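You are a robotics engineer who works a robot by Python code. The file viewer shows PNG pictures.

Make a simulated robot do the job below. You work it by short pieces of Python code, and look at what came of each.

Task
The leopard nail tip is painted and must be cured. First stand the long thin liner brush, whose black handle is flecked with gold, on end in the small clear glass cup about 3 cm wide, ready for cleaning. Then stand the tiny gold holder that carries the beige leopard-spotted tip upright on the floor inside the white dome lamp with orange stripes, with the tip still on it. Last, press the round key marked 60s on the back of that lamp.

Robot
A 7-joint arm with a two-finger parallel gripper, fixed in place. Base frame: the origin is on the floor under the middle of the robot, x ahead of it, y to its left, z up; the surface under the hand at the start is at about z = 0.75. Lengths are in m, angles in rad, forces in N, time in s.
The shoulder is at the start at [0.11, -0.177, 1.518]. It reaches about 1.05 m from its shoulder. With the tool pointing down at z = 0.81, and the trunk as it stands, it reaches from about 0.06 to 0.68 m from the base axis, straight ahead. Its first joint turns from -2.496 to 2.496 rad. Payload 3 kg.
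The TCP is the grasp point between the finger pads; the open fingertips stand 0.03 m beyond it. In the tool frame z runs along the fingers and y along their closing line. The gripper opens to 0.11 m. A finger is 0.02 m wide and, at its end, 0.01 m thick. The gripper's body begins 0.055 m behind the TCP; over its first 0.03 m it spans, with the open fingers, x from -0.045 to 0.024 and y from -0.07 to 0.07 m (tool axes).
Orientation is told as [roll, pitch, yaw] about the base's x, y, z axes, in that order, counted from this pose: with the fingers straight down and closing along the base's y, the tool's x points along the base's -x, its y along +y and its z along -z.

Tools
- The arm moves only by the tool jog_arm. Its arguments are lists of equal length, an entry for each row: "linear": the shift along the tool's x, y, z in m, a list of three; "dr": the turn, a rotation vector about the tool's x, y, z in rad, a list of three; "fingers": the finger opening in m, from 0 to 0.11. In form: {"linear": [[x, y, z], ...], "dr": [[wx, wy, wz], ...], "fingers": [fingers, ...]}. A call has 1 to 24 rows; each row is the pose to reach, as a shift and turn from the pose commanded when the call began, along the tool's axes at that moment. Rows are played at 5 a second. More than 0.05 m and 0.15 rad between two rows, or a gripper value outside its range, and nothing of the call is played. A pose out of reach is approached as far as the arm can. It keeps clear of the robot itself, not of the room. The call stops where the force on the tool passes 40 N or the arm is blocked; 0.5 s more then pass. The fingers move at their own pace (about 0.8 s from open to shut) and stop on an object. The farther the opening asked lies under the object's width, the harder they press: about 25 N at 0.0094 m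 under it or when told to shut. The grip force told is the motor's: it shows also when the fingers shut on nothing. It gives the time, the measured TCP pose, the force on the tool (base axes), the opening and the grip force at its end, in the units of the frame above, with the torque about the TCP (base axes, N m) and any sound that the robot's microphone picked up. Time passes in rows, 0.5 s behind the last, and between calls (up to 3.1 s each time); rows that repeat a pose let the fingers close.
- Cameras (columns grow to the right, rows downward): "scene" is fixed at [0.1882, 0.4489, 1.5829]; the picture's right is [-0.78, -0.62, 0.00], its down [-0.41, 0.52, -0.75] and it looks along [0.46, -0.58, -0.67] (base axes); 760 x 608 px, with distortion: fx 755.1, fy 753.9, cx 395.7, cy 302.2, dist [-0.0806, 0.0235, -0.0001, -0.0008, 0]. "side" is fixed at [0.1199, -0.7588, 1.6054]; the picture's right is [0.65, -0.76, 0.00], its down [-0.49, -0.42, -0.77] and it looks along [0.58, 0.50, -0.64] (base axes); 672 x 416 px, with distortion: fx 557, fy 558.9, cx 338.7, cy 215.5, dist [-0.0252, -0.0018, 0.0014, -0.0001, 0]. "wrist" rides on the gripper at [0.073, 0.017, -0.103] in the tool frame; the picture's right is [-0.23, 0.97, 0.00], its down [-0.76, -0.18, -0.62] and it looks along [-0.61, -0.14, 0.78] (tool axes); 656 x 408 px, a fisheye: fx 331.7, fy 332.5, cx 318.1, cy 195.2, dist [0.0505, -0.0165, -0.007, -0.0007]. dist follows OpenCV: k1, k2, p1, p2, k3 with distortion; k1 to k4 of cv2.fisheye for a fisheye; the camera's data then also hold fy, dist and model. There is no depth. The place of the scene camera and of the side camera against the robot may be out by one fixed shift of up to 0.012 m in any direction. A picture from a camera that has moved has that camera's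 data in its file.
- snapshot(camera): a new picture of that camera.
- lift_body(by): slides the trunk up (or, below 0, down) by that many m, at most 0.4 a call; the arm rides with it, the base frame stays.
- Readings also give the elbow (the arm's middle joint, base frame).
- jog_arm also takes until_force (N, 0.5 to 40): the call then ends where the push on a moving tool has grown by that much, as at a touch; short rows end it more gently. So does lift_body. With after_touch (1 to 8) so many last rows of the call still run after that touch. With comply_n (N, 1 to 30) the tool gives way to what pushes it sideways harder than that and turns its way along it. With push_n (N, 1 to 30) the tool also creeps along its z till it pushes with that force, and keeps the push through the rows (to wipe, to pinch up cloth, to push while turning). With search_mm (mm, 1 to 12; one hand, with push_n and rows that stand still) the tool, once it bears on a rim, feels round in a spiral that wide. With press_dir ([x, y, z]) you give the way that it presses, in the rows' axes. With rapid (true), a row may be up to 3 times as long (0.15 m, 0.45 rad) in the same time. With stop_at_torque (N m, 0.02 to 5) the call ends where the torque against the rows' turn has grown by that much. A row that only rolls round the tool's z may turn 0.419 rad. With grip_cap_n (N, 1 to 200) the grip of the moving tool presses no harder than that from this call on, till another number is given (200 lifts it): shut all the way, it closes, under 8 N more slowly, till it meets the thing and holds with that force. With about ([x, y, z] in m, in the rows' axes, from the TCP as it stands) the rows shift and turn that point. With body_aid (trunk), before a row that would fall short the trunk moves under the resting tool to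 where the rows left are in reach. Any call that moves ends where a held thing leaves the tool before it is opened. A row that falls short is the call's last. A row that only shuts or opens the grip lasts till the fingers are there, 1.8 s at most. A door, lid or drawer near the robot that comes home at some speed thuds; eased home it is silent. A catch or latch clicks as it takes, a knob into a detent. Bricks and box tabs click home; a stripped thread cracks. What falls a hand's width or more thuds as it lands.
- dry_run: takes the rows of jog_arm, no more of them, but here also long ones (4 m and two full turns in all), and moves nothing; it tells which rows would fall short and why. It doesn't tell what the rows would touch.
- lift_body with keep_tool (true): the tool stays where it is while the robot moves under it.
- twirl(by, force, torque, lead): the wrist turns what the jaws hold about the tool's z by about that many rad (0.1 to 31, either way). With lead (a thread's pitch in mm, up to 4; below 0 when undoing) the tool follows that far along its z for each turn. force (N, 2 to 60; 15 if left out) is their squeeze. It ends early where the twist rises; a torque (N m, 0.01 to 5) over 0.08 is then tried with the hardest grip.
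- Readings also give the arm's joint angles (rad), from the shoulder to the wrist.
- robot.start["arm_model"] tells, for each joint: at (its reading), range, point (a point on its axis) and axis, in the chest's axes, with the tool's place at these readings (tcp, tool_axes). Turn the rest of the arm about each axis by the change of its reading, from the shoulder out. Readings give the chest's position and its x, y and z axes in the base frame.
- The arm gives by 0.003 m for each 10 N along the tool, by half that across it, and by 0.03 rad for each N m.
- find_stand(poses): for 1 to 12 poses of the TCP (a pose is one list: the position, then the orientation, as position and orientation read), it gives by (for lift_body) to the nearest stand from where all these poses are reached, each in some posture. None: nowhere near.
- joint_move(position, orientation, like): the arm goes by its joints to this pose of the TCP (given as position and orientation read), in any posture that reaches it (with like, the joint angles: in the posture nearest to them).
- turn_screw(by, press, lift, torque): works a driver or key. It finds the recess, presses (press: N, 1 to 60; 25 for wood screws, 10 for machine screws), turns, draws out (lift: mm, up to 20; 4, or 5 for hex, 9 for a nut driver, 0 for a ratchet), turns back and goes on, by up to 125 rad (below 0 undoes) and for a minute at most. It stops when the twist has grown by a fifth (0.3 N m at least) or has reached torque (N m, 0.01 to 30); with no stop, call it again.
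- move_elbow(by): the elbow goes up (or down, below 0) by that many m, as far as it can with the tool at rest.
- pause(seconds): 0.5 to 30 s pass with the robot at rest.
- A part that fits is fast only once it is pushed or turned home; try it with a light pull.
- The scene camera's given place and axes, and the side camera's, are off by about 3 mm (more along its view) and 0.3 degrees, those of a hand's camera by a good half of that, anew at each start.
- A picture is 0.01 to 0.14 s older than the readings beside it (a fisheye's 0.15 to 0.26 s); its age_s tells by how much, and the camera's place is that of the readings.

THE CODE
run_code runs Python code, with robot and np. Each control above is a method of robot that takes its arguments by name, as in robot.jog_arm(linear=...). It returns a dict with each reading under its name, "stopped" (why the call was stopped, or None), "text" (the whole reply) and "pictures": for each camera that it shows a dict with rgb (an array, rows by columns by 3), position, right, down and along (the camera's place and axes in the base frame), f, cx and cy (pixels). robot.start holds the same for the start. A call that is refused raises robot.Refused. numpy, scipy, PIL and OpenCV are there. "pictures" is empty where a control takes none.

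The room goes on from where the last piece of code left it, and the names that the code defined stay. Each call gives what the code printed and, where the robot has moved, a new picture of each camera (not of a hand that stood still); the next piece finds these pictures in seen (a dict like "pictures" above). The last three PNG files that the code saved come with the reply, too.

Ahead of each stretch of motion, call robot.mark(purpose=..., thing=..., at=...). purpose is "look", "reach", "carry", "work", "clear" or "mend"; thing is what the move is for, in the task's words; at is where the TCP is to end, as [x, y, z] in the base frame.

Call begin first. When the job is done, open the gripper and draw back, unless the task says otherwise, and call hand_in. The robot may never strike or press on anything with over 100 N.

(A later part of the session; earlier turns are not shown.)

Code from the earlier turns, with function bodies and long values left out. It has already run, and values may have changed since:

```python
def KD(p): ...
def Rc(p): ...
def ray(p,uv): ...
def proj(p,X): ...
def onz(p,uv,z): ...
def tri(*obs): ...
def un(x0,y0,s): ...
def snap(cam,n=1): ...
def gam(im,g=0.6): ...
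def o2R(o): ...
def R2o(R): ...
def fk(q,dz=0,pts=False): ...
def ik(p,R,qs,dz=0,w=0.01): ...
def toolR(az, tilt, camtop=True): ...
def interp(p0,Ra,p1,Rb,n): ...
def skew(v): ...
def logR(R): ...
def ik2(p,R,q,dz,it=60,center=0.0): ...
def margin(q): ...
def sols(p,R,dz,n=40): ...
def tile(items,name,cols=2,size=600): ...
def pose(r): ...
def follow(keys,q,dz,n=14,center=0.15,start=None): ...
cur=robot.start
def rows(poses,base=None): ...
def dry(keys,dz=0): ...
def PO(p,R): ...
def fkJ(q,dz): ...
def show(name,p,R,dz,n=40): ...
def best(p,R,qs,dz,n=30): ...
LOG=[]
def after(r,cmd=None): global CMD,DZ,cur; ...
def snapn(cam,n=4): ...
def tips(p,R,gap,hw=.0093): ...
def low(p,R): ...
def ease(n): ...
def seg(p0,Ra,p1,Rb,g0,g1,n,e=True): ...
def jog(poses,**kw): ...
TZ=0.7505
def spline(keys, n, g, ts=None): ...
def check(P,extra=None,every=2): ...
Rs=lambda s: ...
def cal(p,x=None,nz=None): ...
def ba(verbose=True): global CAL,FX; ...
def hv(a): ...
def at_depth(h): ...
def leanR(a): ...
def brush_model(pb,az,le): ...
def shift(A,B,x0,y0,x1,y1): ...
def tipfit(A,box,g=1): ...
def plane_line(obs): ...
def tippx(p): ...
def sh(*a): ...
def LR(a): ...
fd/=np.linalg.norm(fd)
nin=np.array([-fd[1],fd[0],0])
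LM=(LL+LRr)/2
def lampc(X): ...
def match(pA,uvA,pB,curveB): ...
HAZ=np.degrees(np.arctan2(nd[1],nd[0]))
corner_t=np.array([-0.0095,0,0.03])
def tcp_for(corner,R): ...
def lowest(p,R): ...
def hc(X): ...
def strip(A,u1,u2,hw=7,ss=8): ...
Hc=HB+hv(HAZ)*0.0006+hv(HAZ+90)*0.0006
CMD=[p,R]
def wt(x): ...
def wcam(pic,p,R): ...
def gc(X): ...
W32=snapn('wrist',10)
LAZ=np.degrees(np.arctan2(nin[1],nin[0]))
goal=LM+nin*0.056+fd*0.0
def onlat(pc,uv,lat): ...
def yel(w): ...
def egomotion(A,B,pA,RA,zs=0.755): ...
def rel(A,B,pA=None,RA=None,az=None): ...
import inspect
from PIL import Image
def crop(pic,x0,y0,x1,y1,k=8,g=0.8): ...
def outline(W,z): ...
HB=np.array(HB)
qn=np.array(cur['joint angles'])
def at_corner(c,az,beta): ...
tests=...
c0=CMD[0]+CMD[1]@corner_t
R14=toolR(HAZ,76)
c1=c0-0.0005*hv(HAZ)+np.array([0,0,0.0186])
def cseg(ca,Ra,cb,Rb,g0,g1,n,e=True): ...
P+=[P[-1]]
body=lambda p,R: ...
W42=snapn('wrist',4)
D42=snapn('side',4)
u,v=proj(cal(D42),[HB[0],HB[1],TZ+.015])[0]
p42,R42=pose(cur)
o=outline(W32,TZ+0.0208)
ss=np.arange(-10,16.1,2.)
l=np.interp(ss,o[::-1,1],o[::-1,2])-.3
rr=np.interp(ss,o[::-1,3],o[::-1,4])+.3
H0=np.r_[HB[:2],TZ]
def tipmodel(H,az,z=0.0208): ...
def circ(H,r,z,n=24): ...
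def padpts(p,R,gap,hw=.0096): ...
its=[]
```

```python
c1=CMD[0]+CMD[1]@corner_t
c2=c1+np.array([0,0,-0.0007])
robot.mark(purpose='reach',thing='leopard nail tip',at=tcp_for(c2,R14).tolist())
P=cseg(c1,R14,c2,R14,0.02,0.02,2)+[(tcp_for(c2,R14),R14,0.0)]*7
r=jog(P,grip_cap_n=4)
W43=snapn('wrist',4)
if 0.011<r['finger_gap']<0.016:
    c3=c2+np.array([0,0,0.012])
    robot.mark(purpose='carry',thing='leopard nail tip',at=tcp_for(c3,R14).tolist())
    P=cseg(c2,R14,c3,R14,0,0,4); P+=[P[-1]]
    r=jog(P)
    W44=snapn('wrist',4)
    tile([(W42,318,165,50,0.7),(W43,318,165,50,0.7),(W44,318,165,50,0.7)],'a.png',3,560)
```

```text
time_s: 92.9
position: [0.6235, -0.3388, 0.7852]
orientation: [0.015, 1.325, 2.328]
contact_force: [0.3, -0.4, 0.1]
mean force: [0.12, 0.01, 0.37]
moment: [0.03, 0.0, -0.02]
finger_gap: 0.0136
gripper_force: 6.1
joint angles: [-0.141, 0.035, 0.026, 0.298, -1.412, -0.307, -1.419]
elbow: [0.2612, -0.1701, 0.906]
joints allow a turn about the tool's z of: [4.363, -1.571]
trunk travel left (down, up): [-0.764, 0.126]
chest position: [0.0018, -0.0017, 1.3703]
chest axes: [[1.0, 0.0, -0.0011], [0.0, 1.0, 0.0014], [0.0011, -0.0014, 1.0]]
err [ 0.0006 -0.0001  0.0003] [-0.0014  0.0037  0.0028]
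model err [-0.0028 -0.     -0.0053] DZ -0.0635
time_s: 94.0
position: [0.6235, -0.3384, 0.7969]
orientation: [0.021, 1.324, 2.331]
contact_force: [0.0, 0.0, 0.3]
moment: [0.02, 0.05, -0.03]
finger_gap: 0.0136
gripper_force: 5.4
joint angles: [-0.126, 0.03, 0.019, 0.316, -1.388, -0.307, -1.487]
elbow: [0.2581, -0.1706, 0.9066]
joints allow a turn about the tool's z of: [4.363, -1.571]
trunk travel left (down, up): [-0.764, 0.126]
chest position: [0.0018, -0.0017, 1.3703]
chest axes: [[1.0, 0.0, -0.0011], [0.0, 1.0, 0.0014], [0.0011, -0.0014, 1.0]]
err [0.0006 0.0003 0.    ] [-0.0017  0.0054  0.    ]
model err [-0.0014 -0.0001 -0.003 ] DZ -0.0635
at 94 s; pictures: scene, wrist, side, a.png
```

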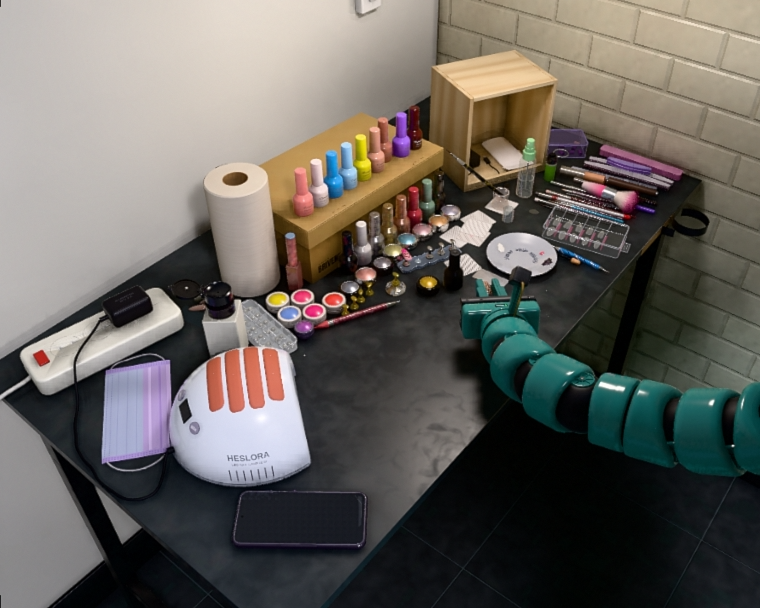

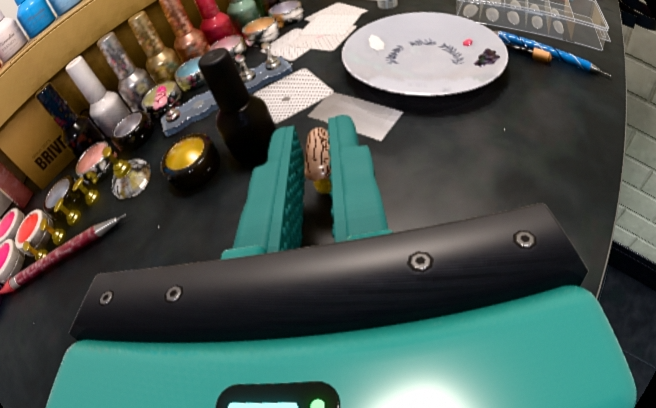

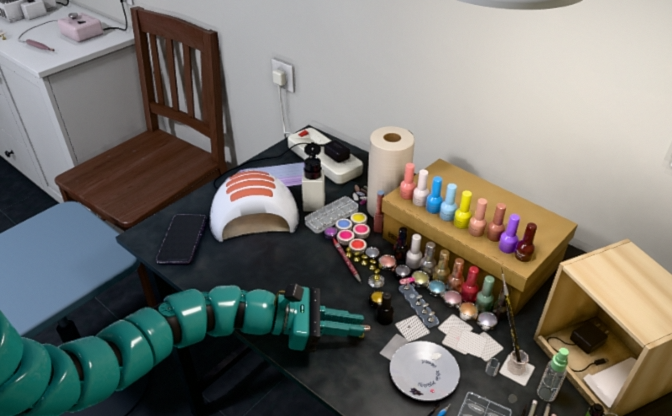

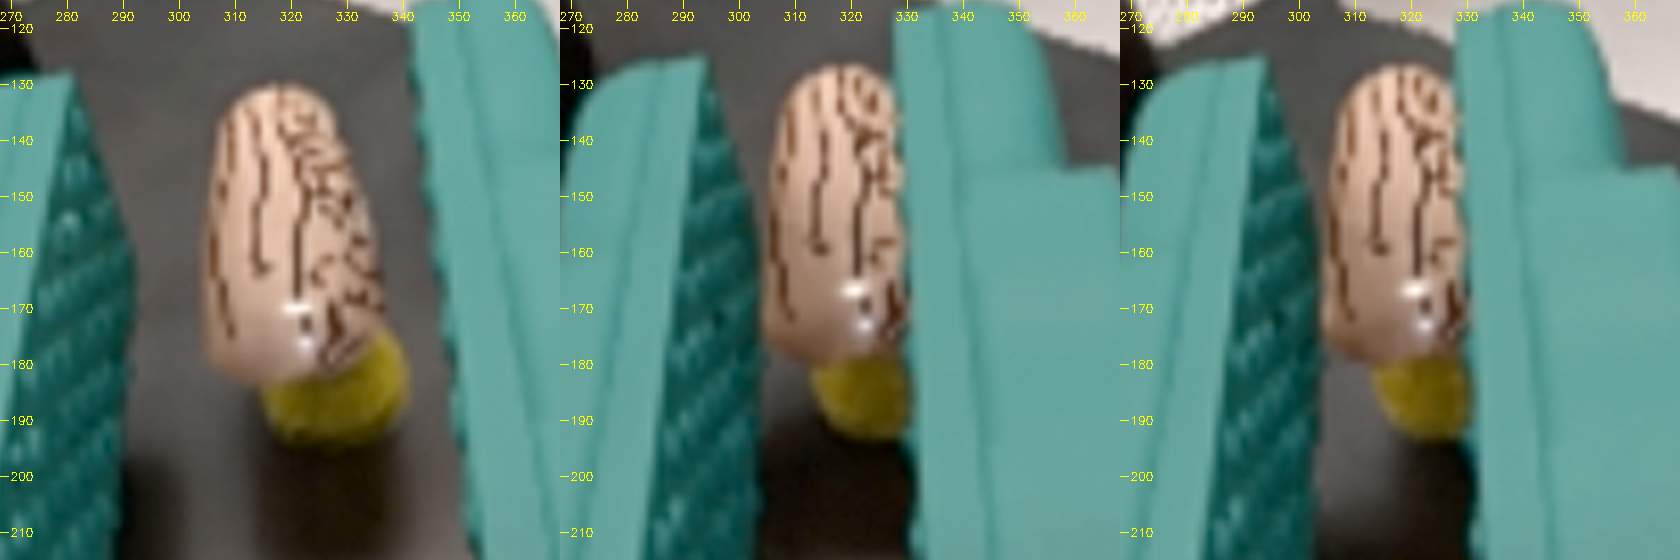

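```python
W45=snapn('wrist',6); D45=snapn('side',6); S45=snapn('scene',6)
u,v=proj(cal(D45),[HB[0],HB[1],TZ+.02])[0]; us,vs=proj(cal(S45),[HB[0],HB[1],TZ+.02])[0]
tile([(W43,320,185,40,0.5),(W44,320,185,40,0.5),(W45,320,185,40,0.5),(D42,u,v,22,0.55),(D45,u,v,22,0.55),(S45,us,vs,22,0.6)],'a.png',3,540)
print(sh(W44,W45,312,176,332,196), sh(W43,W45,312,176,332,196), sh(W43,W45,305,125,328,176))
print(rel(W43,W45,tcp_for(c2,R14),R14))
```

```text
[-0.0311 -0.0056] [0.4132 0.5178] [ 0.0083 -0.0006]
(array([-1.15, -0.51, 10.25]), array([-0.02, -0.15,  0.01]))
at 94 s; pictures: a.png
```

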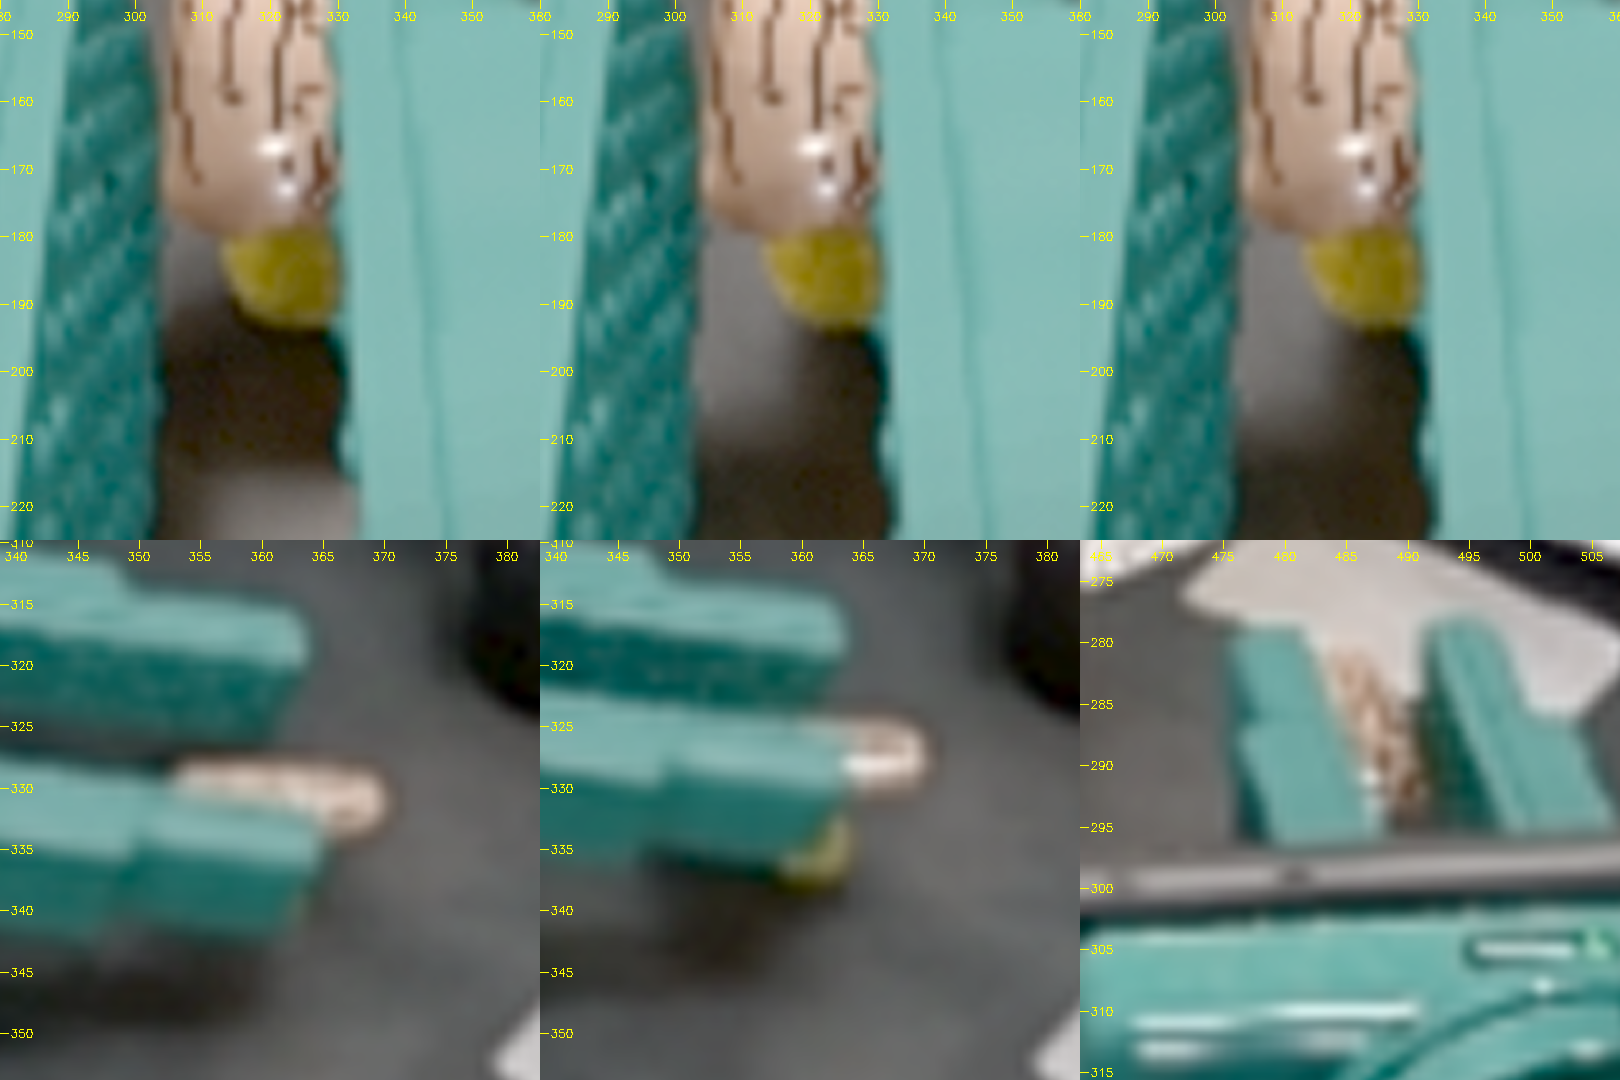

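```python
RL14=toolR(LAZ,76)
def bodypts(p,R):
    L=[]
    for z in np.linspace(-.055,-.115,5):
        for y in (-.07,.07): L.append([-.045,y,z])
    for y in np.linspace(-.07,.07,11): L+= [[-.045,y,-.055]]
    return p+np.array(L)@R.T
cg=np.r_[goal[:2],TZ+0.0208]+0.001*nin
pg=tcp_for(cg,RL14)
B=bodypts(pg,RL14); Bf=B.copy(); Bf[:,2]=TZ+.008
print(lampc(goal), B[:,2].min()-TZ)
Sx=cal(S45); Dx=cal(D45)
u,v=proj(Sx,[0.69,0.0,TZ])[0]; ud,vd=proj(Dx,[0.69,0.0,TZ])[0]
tile([(Sx,u,v,120,0.7,[Bf,[goal]]),(Dx,ud,vd,85,0.7,[Bf,[goal]])],'a.png',2,850)
cpre=np.r_[(goal-0.095*nin)[:2],TZ+0.028]
cnow=CMD[0]+CMD[1]@corner_t
keys=[(cnow,R14),(np.array([0.645,-0.20,TZ+0.031]),toolR(0,76)),(cpre,RL14)]
Pc=[(tcp_for(c,R),R,g) for c,R,g in spline(keys,23,0.0)]; Pc+=[Pc[-1]]
check(Pc,lambda p,R:'corner %s bodyxmax %.3f'%(np.round(p+R@corner_t,3),bodypts(p,R)[:,0].max()))
```

```text
[-0.     0.056  0.003] 0.006917862843173861
1 [ 0.6218 -0.3289  0.7971] [-0.13  0.02  0.02  0.33 -1.37 -0.29 -1.52] e0.000 m1.17 corner [ 0.641 -0.348  0.781] bodyxmax 0.625
3 [ 0.6194 -0.3021  0.7975] [-0.15 -0.01  0.04  0.35 -1.33 -0.25 -1.57] e0.000 m1.17 corner [ 0.641 -0.318  0.781] bodyxmax 0.607
5 [ 0.6177 -0.2732  0.7978] [-0.17 -0.03  0.07  0.37 -1.26 -0.2  -1.61] e0.000 m1.09 corner [ 0.642 -0.285  0.781] bodyxmax 0.590
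7 [ 0.6171 -0.2447  0.7979] [-0.19 -0.05  0.1   0.38 -1.19 -0.15 -1.65] e0.000 m1.05 corner [ 0.643 -0.252  0.781] bodyxmax 0.574
9 [ 0.6175 -0.2163  0.798 ] [-0.22 -0.06  0.15  0.38 -1.11 -0.1  -1.67] e0.000 m0.97 corner [ 0.644 -0.219  0.781] bodyxmax 0.560
11 [ 0.6192 -0.1879  0.7979] [-0.25 -0.06  0.19  0.38 -1.07 -0.05 -1.65] e0.000 m0.88 corner [ 0.646 -0.186  0.781] bodyxmax 0.560
13 [ 0.6244 -0.1594  0.7977] [-0.24 -0.05  0.21  0.36 -1.09  0.02 -1.63] e0.000 m0.83 corner [ 0.65  -0.153  0.781] bodyxmax 0.579
15 [ 0.6329 -0.1306  0.7972] [-0.23 -0.03  0.22  0.34 -1.09  0.09 -1.67] e0.000 m0.82 corner [ 0.657 -0.12   0.781] bodyxmax 0.603
17 [ 0.6441 -0.1015  0.7965] [-0.24  0.01  0.23  0.31 -1.08  0.16 -1.72] e0.000 m0.80 corner [ 0.666 -0.087  0.78 ] bodyxmax 0.630
19 [ 0.6574 -0.0719  0.7957] [-0.27  0.05  0.24  0.26 -1.08  0.24 -1.78] e0.000 m0.79 corner [ 0.677 -0.053  0.779] bodyxmax 0.659
21 [ 0.6671 -0.0518  0.7951] [-0.28  0.09  0.23  0.22 -1.11  0.29 -1.84] e0.000 m0.79 corner [ 0.684 -0.031  0.779] bodyxmax 0.680
23 [ 0.6683 -0.0493  0.795 ] [-0.28  0.09  0.23  0.22 -1.12  0.3  -1.84] e0.000 m0.79 corner [ 0.685 -0.028  0.778] bodyxmax 0.682
max step 0.016 0.086
every row is in reach
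at 94 s; pictures: scene, wrist, side, a.png
```

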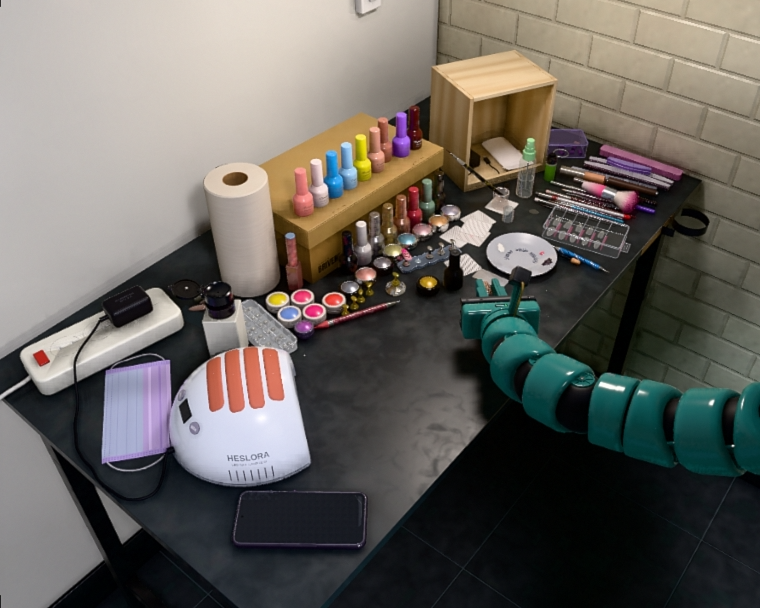

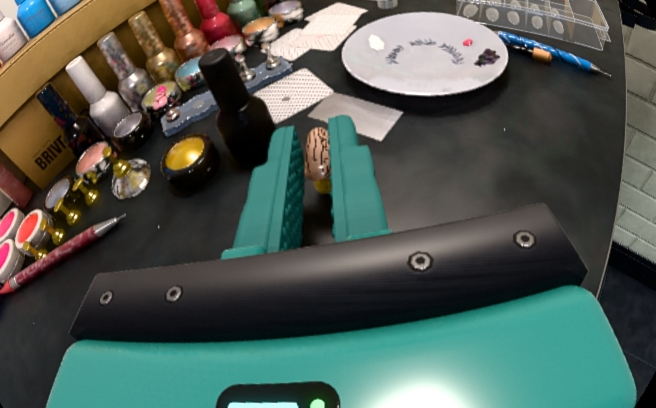

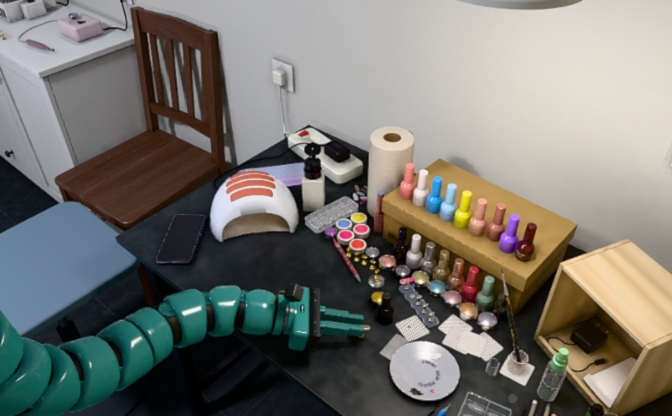

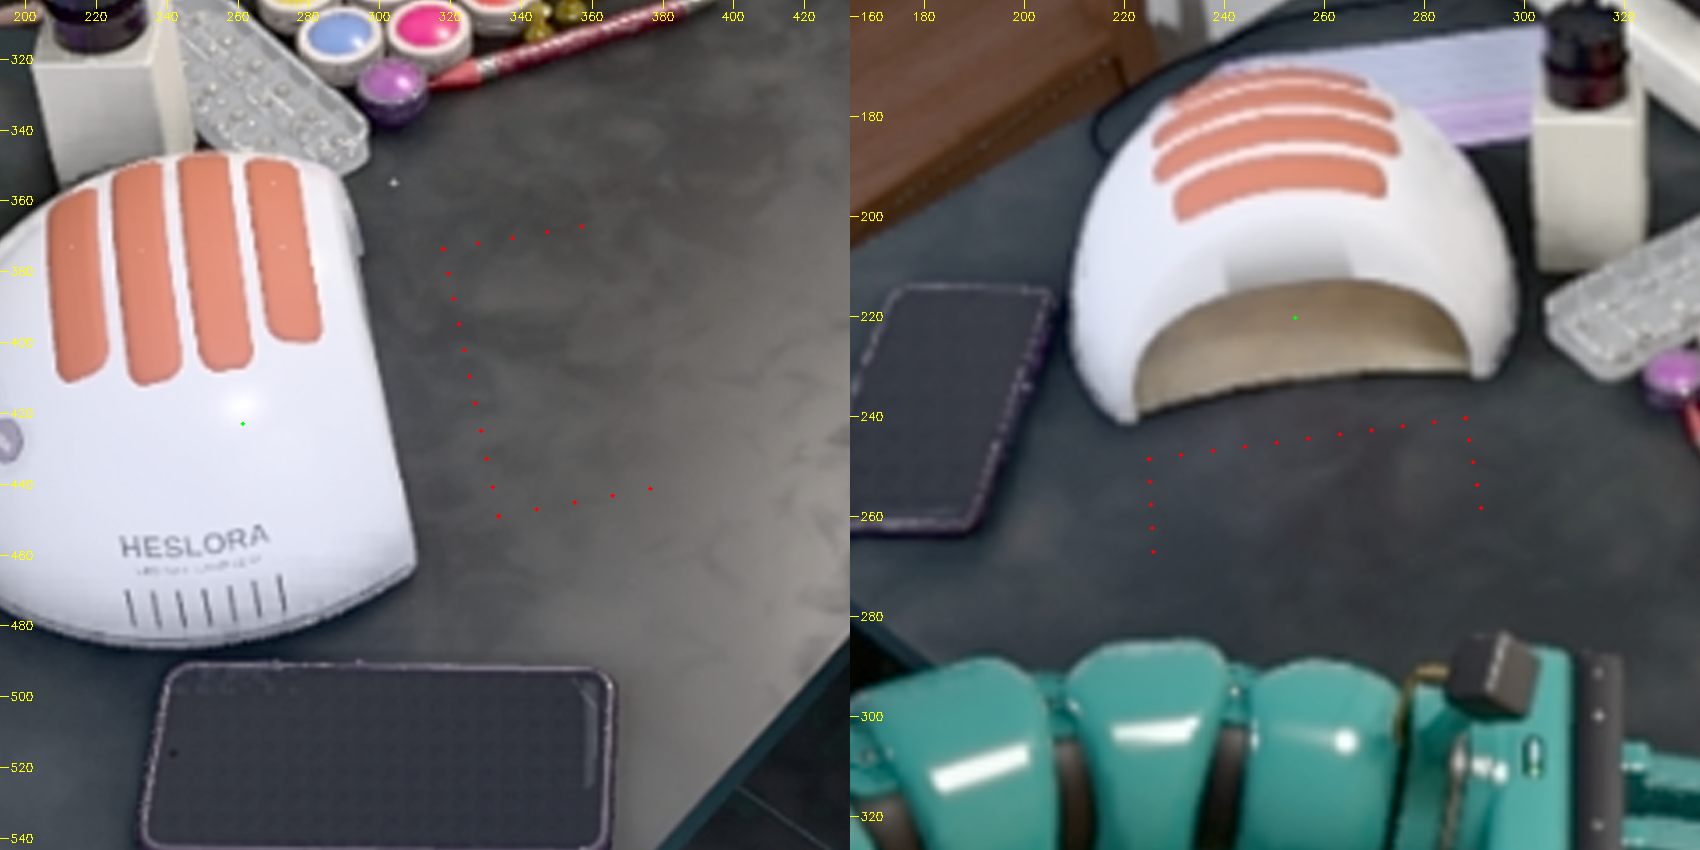

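```python
robot.mark(purpose='carry',thing='tiny gold holder with the leopard tip',at=pg.tolist())
r=jog(Pc)
W46=snapn('wrist',6); D46=snapn('side',6); S46=snapn('scene',4)
p46,R46=pose(r)
c=p46+R46@corner_t; print('corner',c,lampc(c))
u,v=proj(cal(D46),c)[0]; us,vs=proj(cal(S46),c)[0]
tile([(W45,320,165,50,0.6),(W46,320,165,50,0.6),(D46,u,v,30,0.6),(S46,us,vs,30,0.6)],'a.png',2,600)
Image.fromarray(gam(W46['rgb'],0.8)).resize((1640,1020),Image.BICUBIC).save('b.png')
```

```text
time_s: 99.2
position: [0.6711, -0.0505, 0.7932]
orientation: [-0.009, 1.324, -2.258]
contact_force: [-0.2, 0.0, -1.5]
moment: [0.01, 0.01, 0.01]
finger_gap: 0.0136
gripper_force: 5.6
joint angles: [-0.302, 0.094, 0.237, 0.204, -1.082, 0.298, -1.878]
elbow: [0.3266, -0.2392, 0.9345]
joints allow a turn about the tool's z of: [5.061, -1.222]
trunk travel left (down, up): [-0.764, 0.126]
chest position: [0.0023, -0.0018, 1.3707]
chest axes: [[1.0, 0.0, -0.0015], [0.0, 1.0, 0.0015], [0.0015, -0.0015, 1.0]]
err [ 0.0028 -0.0012 -0.0018] [-0.0005  0.0032  0.0004]
model err [-0.0019  0.001  -0.0035] DZ -0.0631
corner [ 0.6879 -0.0296  0.7767] [ 0.0029 -0.0382  0.0262]
at 99 s; pictures: scene, wrist, side, a.png, b.png
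```

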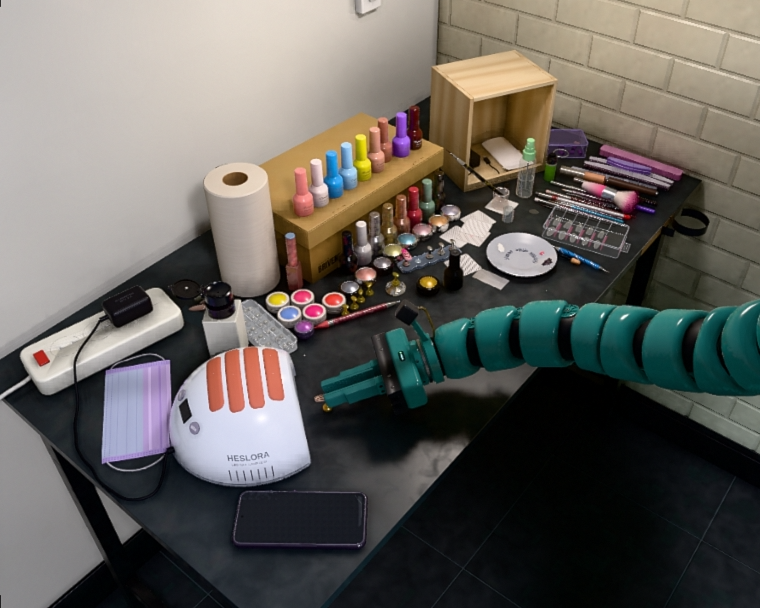

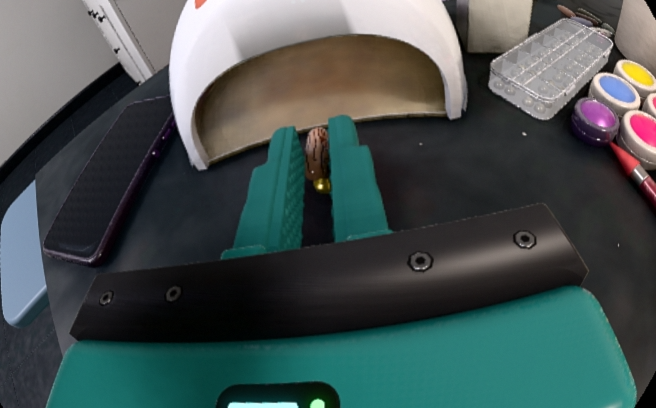

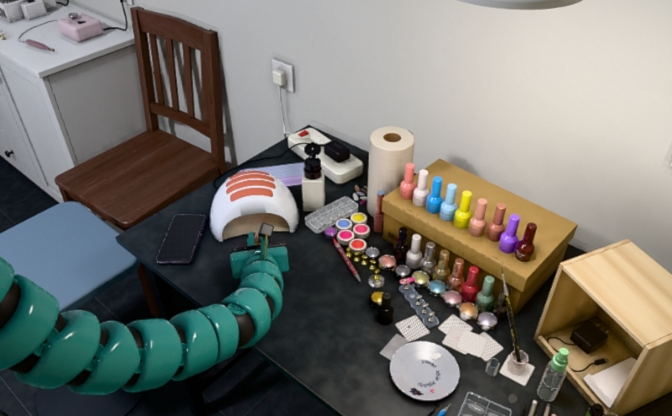

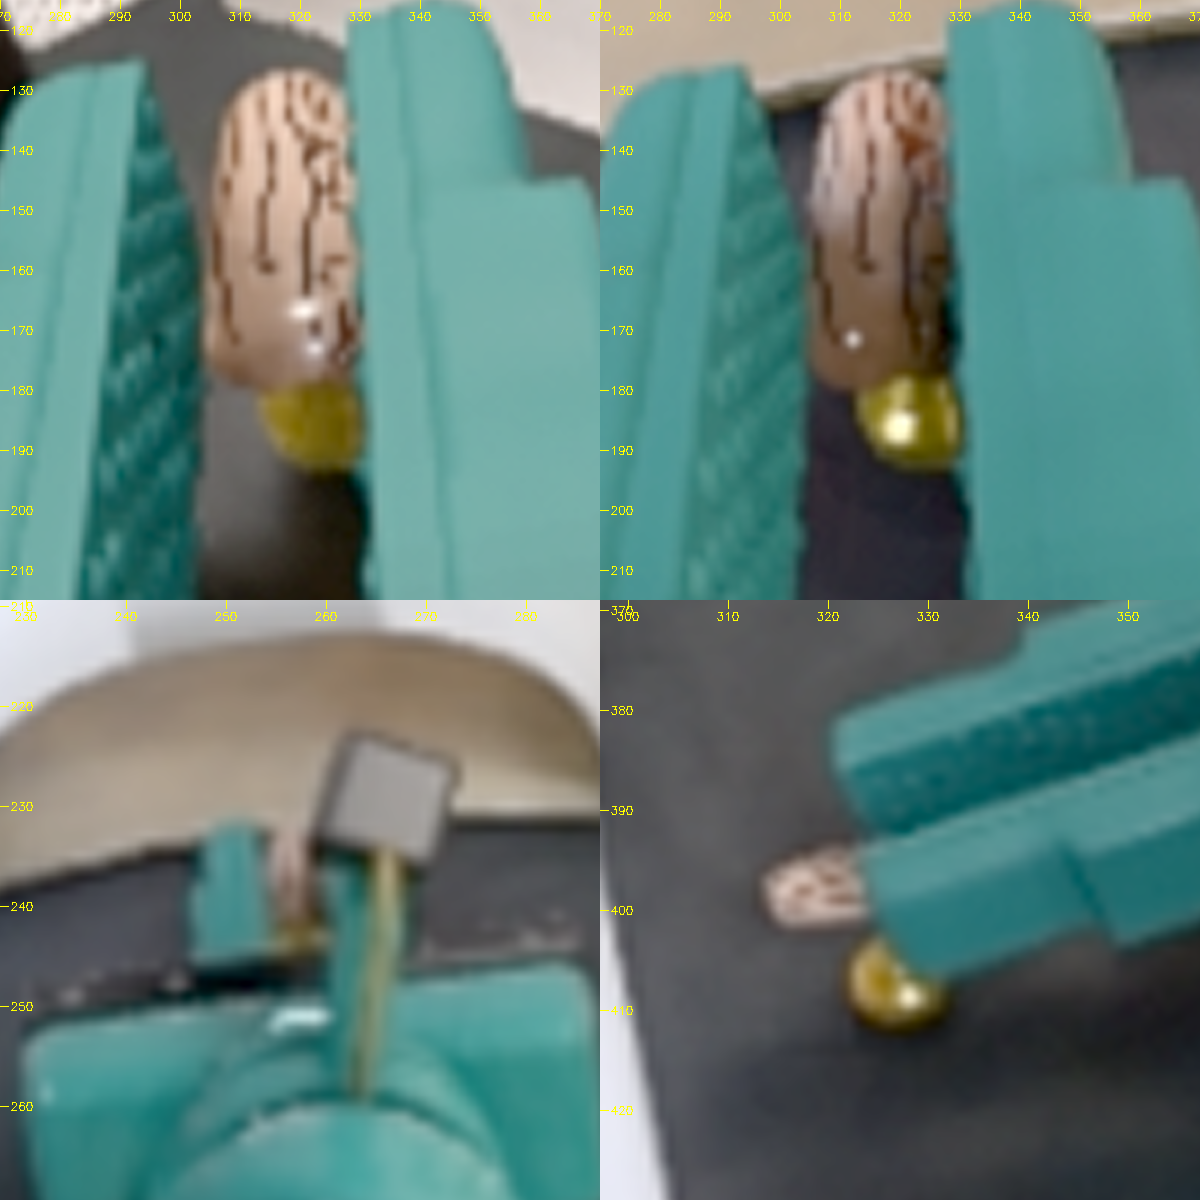

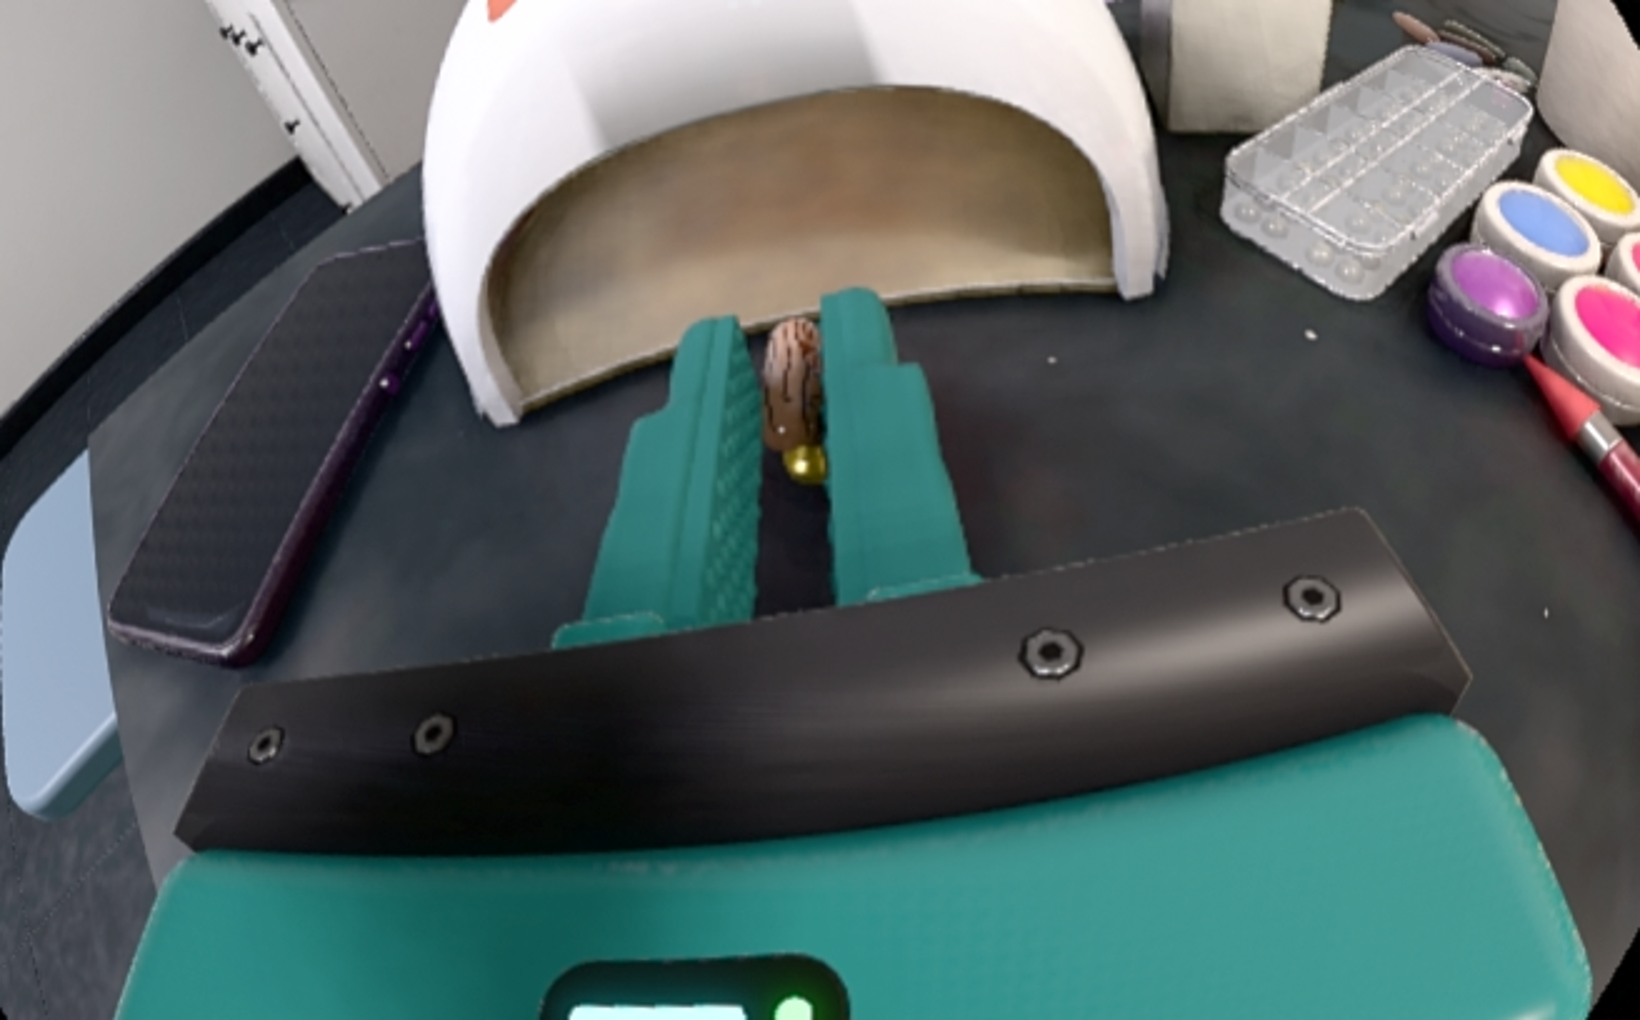

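```python
w=wcam(W46,p46,R46)
tile([(W46,250,148,18,0.7),(W46,380,120,18,0.7),(W46,205,160,22,0.7),(W46,452,110,22,0.7),(W46,320,45,40,0.8),(S46,325,402,14,0.7)],'a.png',3,540)
def ondepth(pic,uv,d):
    o,dd=ray(pic,uv); t=(d-(o-LM)@nin)/(dd@nin); return o+t*dd
a=W46['rgb'].astype(float)
for u in range(250,400,12):
    col=a[15:90,u]; b=col[:,2]; g=np.diff(b); k=np.argmin(g); v=15+k+.5
    print(u,v,[np.round(lampc(ondepth(w,(u,v),d))*1000,1).tolist() for d in (0,.007,.014)])
for uv in ((207,169),(201,171),(449,119),(460,117)): print(uv,np.round(lampc(onz(w,uv,TZ))*1000,1))
```

```text
250 56.5 [[-20.7, 0.0, 65.9], [-22.7, 7.0, 62.5], [-24.7, 14.0, 59.2]]
262 52.5 [[-14.4, -0.0, 66.2], [-16.1, 7.0, 62.9], [-17.8, 14.0, 59.5]]
274 48.5 [[-8.3, 0.0, 66.6], [-9.7, 7.0, 63.3], [-11.1, 14.0, 60.0]]
286 45.5 [[-2.3, 0.0, 66.6], [-3.4, 7.0, 63.2], [-4.6, 14.0, 59.9]]
298 42.5 [[3.5, 0.0, 66.6], [2.7, 7.0, 63.2], [1.9, 14.0, 59.9]]
310 39.5 [[9.4, -0.0, 66.6], [8.8, 7.0, 63.3], [8.3, 14.0, 59.9]]
322 37.5 [[15.1, -0.0, 66.2], [14.8, 7.0, 62.9], [14.5, 14.0, 59.5]]
334 35.5 [[20.7, -0.0, 65.9], [20.7, 7.0, 62.5], [20.7, 14.0, 59.2]]
346 34.5 [[26.3, -0.0, 65.1], [26.6, 7.0, 61.7], [26.8, 14.0, 58.3]]
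358 33.5 [[32.0, 0.0, 64.4], [32.5, 7.0, 61.0], [33.0, 14.0, 57.5]]
370 33.5 [[37.6, -0.0, 63.2], [38.4, 7.0, 59.7], [39.1, 14.0, 56.2]]
382 35.5 [[43.1, -0.0, 61.0], [44.2, 7.0, 57.4], [45.2, 14.0, 53.8]]
394 37.5 [[48.8, -0.0, 58.8], [50.1, 7.0, 55.1], [51.5, 14.0, 51.4]]
(207, 169) [-76.6  -1.6   0. ]
(201, 171) [-81.   -2.1   0. ]
(449, 119) [78.6 -0.8  0. ]
(460, 117) [85.8 -0.6  0. ]
at 99 s; pictures: a.png
```

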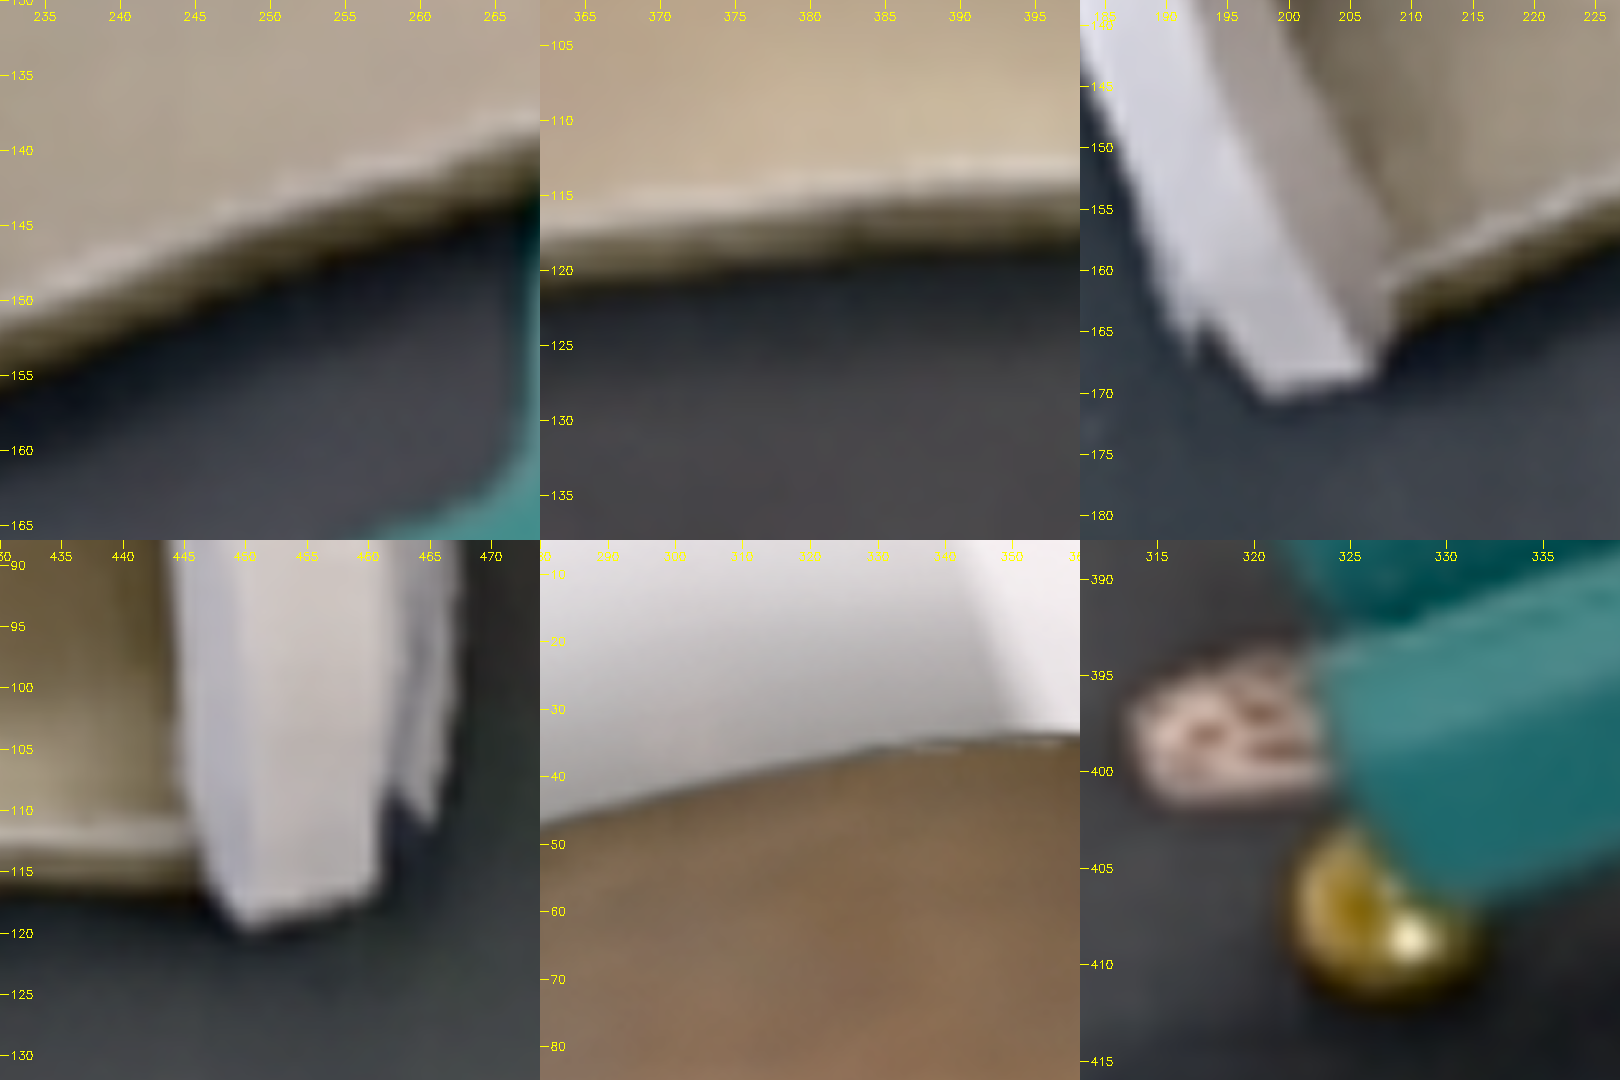

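```python
def hgt(pic,uvb,uvt):
    B=onz(pic,uvb,TZ); d=(B-LM)@nin; T=ondepth(pic,uvt,d); return np.round(lampc(B)*1000,1),np.round(lampc(T)*1000,1)
for b,t in (((380,120.2),(380,115.7)),((380,120.2),(380,114.0)),((250,148.3),(249.7,144.2)),((250,148.3),(249.6,142.6))): print(hgt(w,b,t))
Sx=cal(S46); Dx=cal(D46)
# foot centre and tip's far end from scene + wrist
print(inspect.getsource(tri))
c46=p46+R46@corner_t
for name,us,uw in (('foot',(327.0,407.0),(325.3,183.5)),('tip end',(313.3,398.0),(318.5,127.0))):
    X=tri([(Sx,us),(w,uw)]) if True else None
    X0=X[0] if isinstance(X,tuple) else X
    print(name,X,np.round(lampc(X0)*1000,1),np.round((lampc(X0)-lampc(c46))*1000,1))
tile([(Sx,327,400,18,0.7,[tips(p46,R46,.0136)])],'a.png',1,700)
```

```text
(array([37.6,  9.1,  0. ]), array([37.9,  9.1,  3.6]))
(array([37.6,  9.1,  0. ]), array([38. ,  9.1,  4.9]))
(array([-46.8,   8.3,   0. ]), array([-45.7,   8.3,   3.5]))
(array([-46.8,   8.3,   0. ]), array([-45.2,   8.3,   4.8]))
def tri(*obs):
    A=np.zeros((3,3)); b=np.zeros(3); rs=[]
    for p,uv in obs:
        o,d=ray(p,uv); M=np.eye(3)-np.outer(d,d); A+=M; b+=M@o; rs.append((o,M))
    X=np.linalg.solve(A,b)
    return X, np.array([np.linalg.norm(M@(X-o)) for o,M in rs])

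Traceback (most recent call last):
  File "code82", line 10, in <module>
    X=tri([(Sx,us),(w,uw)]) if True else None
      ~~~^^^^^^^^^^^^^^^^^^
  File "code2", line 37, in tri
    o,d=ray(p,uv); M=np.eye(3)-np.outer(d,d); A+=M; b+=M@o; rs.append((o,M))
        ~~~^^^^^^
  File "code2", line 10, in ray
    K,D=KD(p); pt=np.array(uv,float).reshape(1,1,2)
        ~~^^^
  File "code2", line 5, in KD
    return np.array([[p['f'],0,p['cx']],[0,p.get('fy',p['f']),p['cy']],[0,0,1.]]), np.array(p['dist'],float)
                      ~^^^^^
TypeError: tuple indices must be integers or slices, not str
at 99 s; pictures: none, as the robot has not moved
```

```python
for name,us,uw in (('foot',(327.0,407.0),(325.3,183.5)),('tip end',(313.3,398.0),(318.5,127.0))):
    X0,res=tri((Sx,us),(w,uw))
    print(name,X0,res,np.round(lampc(X0)*1000,1),np.round((lampc(X0)-lampc(c46))*1000,1))
Hh=c46-0.001*nin+np.array([0,0,-0.0182])
tile([(Sx,327,400,18,0.7,[tips(p46,R46,.0144),circ(Hh,.006,0.),circ(Hh,.006,.003),tipmodel(Hh+0.001*fd,LAZ)]),(w,320,160,45,0.7,[tips(p46,R46,.0144),circ(Hh,.006,0.),circ(Hh,.006,.003),tipmodel(Hh+0.001*fd,LAZ)])],'a.png',2,750)
```

```text
foot [ 0.6875 -0.029   0.7589] [0.0016 0.0016] [  2.2 -37.9   8.4] [ -0.7   0.3 -17.7]
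tip end [ 0.7005 -0.0165  0.7806] [0.001 0.001] [  4.4 -20.   30.1] [ 1.6 18.2  3.9]
at 99 s; pictures: a.png
```

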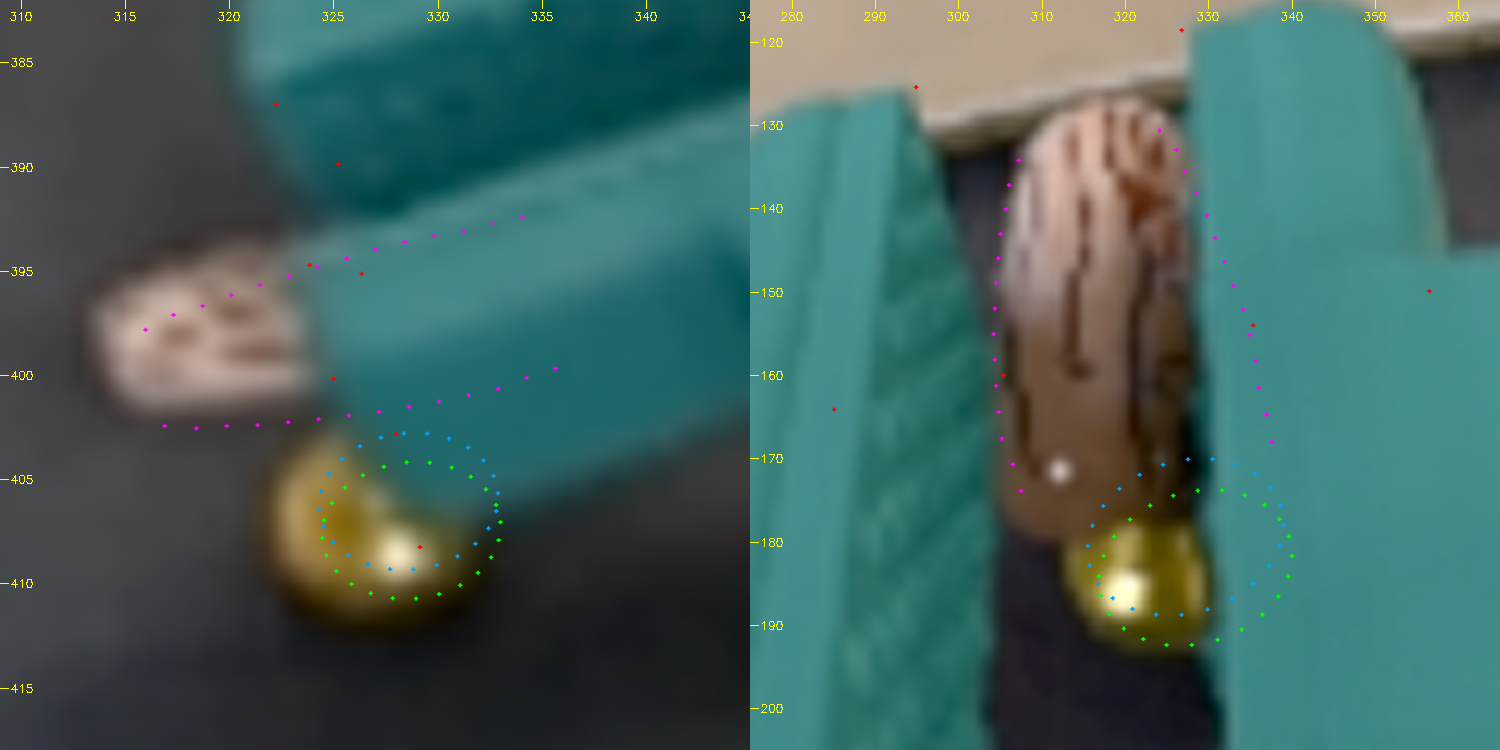

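```python
def LP(lat,dep,h): return LM+fd*lat+nin*dep+np.array([0,0,h])
cA=CMD[0]+CMD[1]@corner_t; print(lampc(cA))
keys=[(cA,RL14),(LP(0,0.0,0.0298),RL14),(LP(0,0.036,0.0295),RL14)]
P=[(tcp_for(c,R),R,g) for c,R,g in spline(keys,15,0.0)]; P+=[P[-1]]
check(P,every=4)
r=jog(P,until_force=3.5)
W47=snapn('wrist',6); D47=snapn('side',6); S47=snapn('scene',4)
p47,R47=pose(r); c=p47+R47@corner_t; print('corner',lampc(c))
u,v=proj(cal(D47),c)[0]; us,vs=proj(cal(S47),c)[0]
tile([(W47,320,165,50,0.6),(D47,u,v,30,0.6),(S47,us+10,vs-15,40,0.7)],'a.png',3,560)
Image.fromarray(gam(W47['rgb'],0.8)).resize((1640,1020),Image.BICUBIC).save('b.png')
```

```text
[-0.    -0.039  0.028]
3 [ 0.6781 -0.0372  0.796 ] [-0.32  0.1   0.23  0.2  -1.1   0.29 -1.86] e0.000 m0.79 
7 [ 0.6938 -0.0177  0.7968] [-0.33  0.12  0.21  0.18 -1.13  0.29 -1.88] e0.000 m0.83 
11 [0.7095 0.0018 0.7967] [-0.33  0.15  0.19  0.16 -1.16  0.29 -1.93] e0.000 m0.88 
15 [0.7154 0.0091 0.7965] [-0.33  0.16  0.18  0.15 -1.17  0.29 -1.95] e0.000 m0.90 
max step 0.006 0.000
every row is in reach
time_s: 103.0
position: [0.7171, 0.0094, 0.795]
orientation: [-0.005, 1.326, -2.256]
contact_force: [-0.4, -0.1, -0.3]
moment: [-0.02, -0.01, 0.01]
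finger_gap: 0.0136
gripper_force: 5.8
joint angles: [-0.349, 0.162, 0.187, 0.14, -1.127, 0.288, -1.981]
elbow: [0.3785, -0.1898, 0.9475]
joints allow a turn about the tool's z of: [5.934, -1.047]
trunk travel left (down, up): [-0.764, 0.126]
chest position: [0.0027, -0.0021, 1.3729]
chest axes: [[1.0, 0.0, -0.0016], [0.0, 1.0, 0.0012], [0.0016, -0.0012, 1.0]]
err [ 0.0017  0.0003 -0.0015] [ 0.0004  0.0012 -0.0015]
model err [-0.0019 -0.0003  0.0002] DZ -0.0609
corner [0.0011 0.0373 0.028 ]
at 103 s; pictures: scene, wrist, side, a.png, b.png
```

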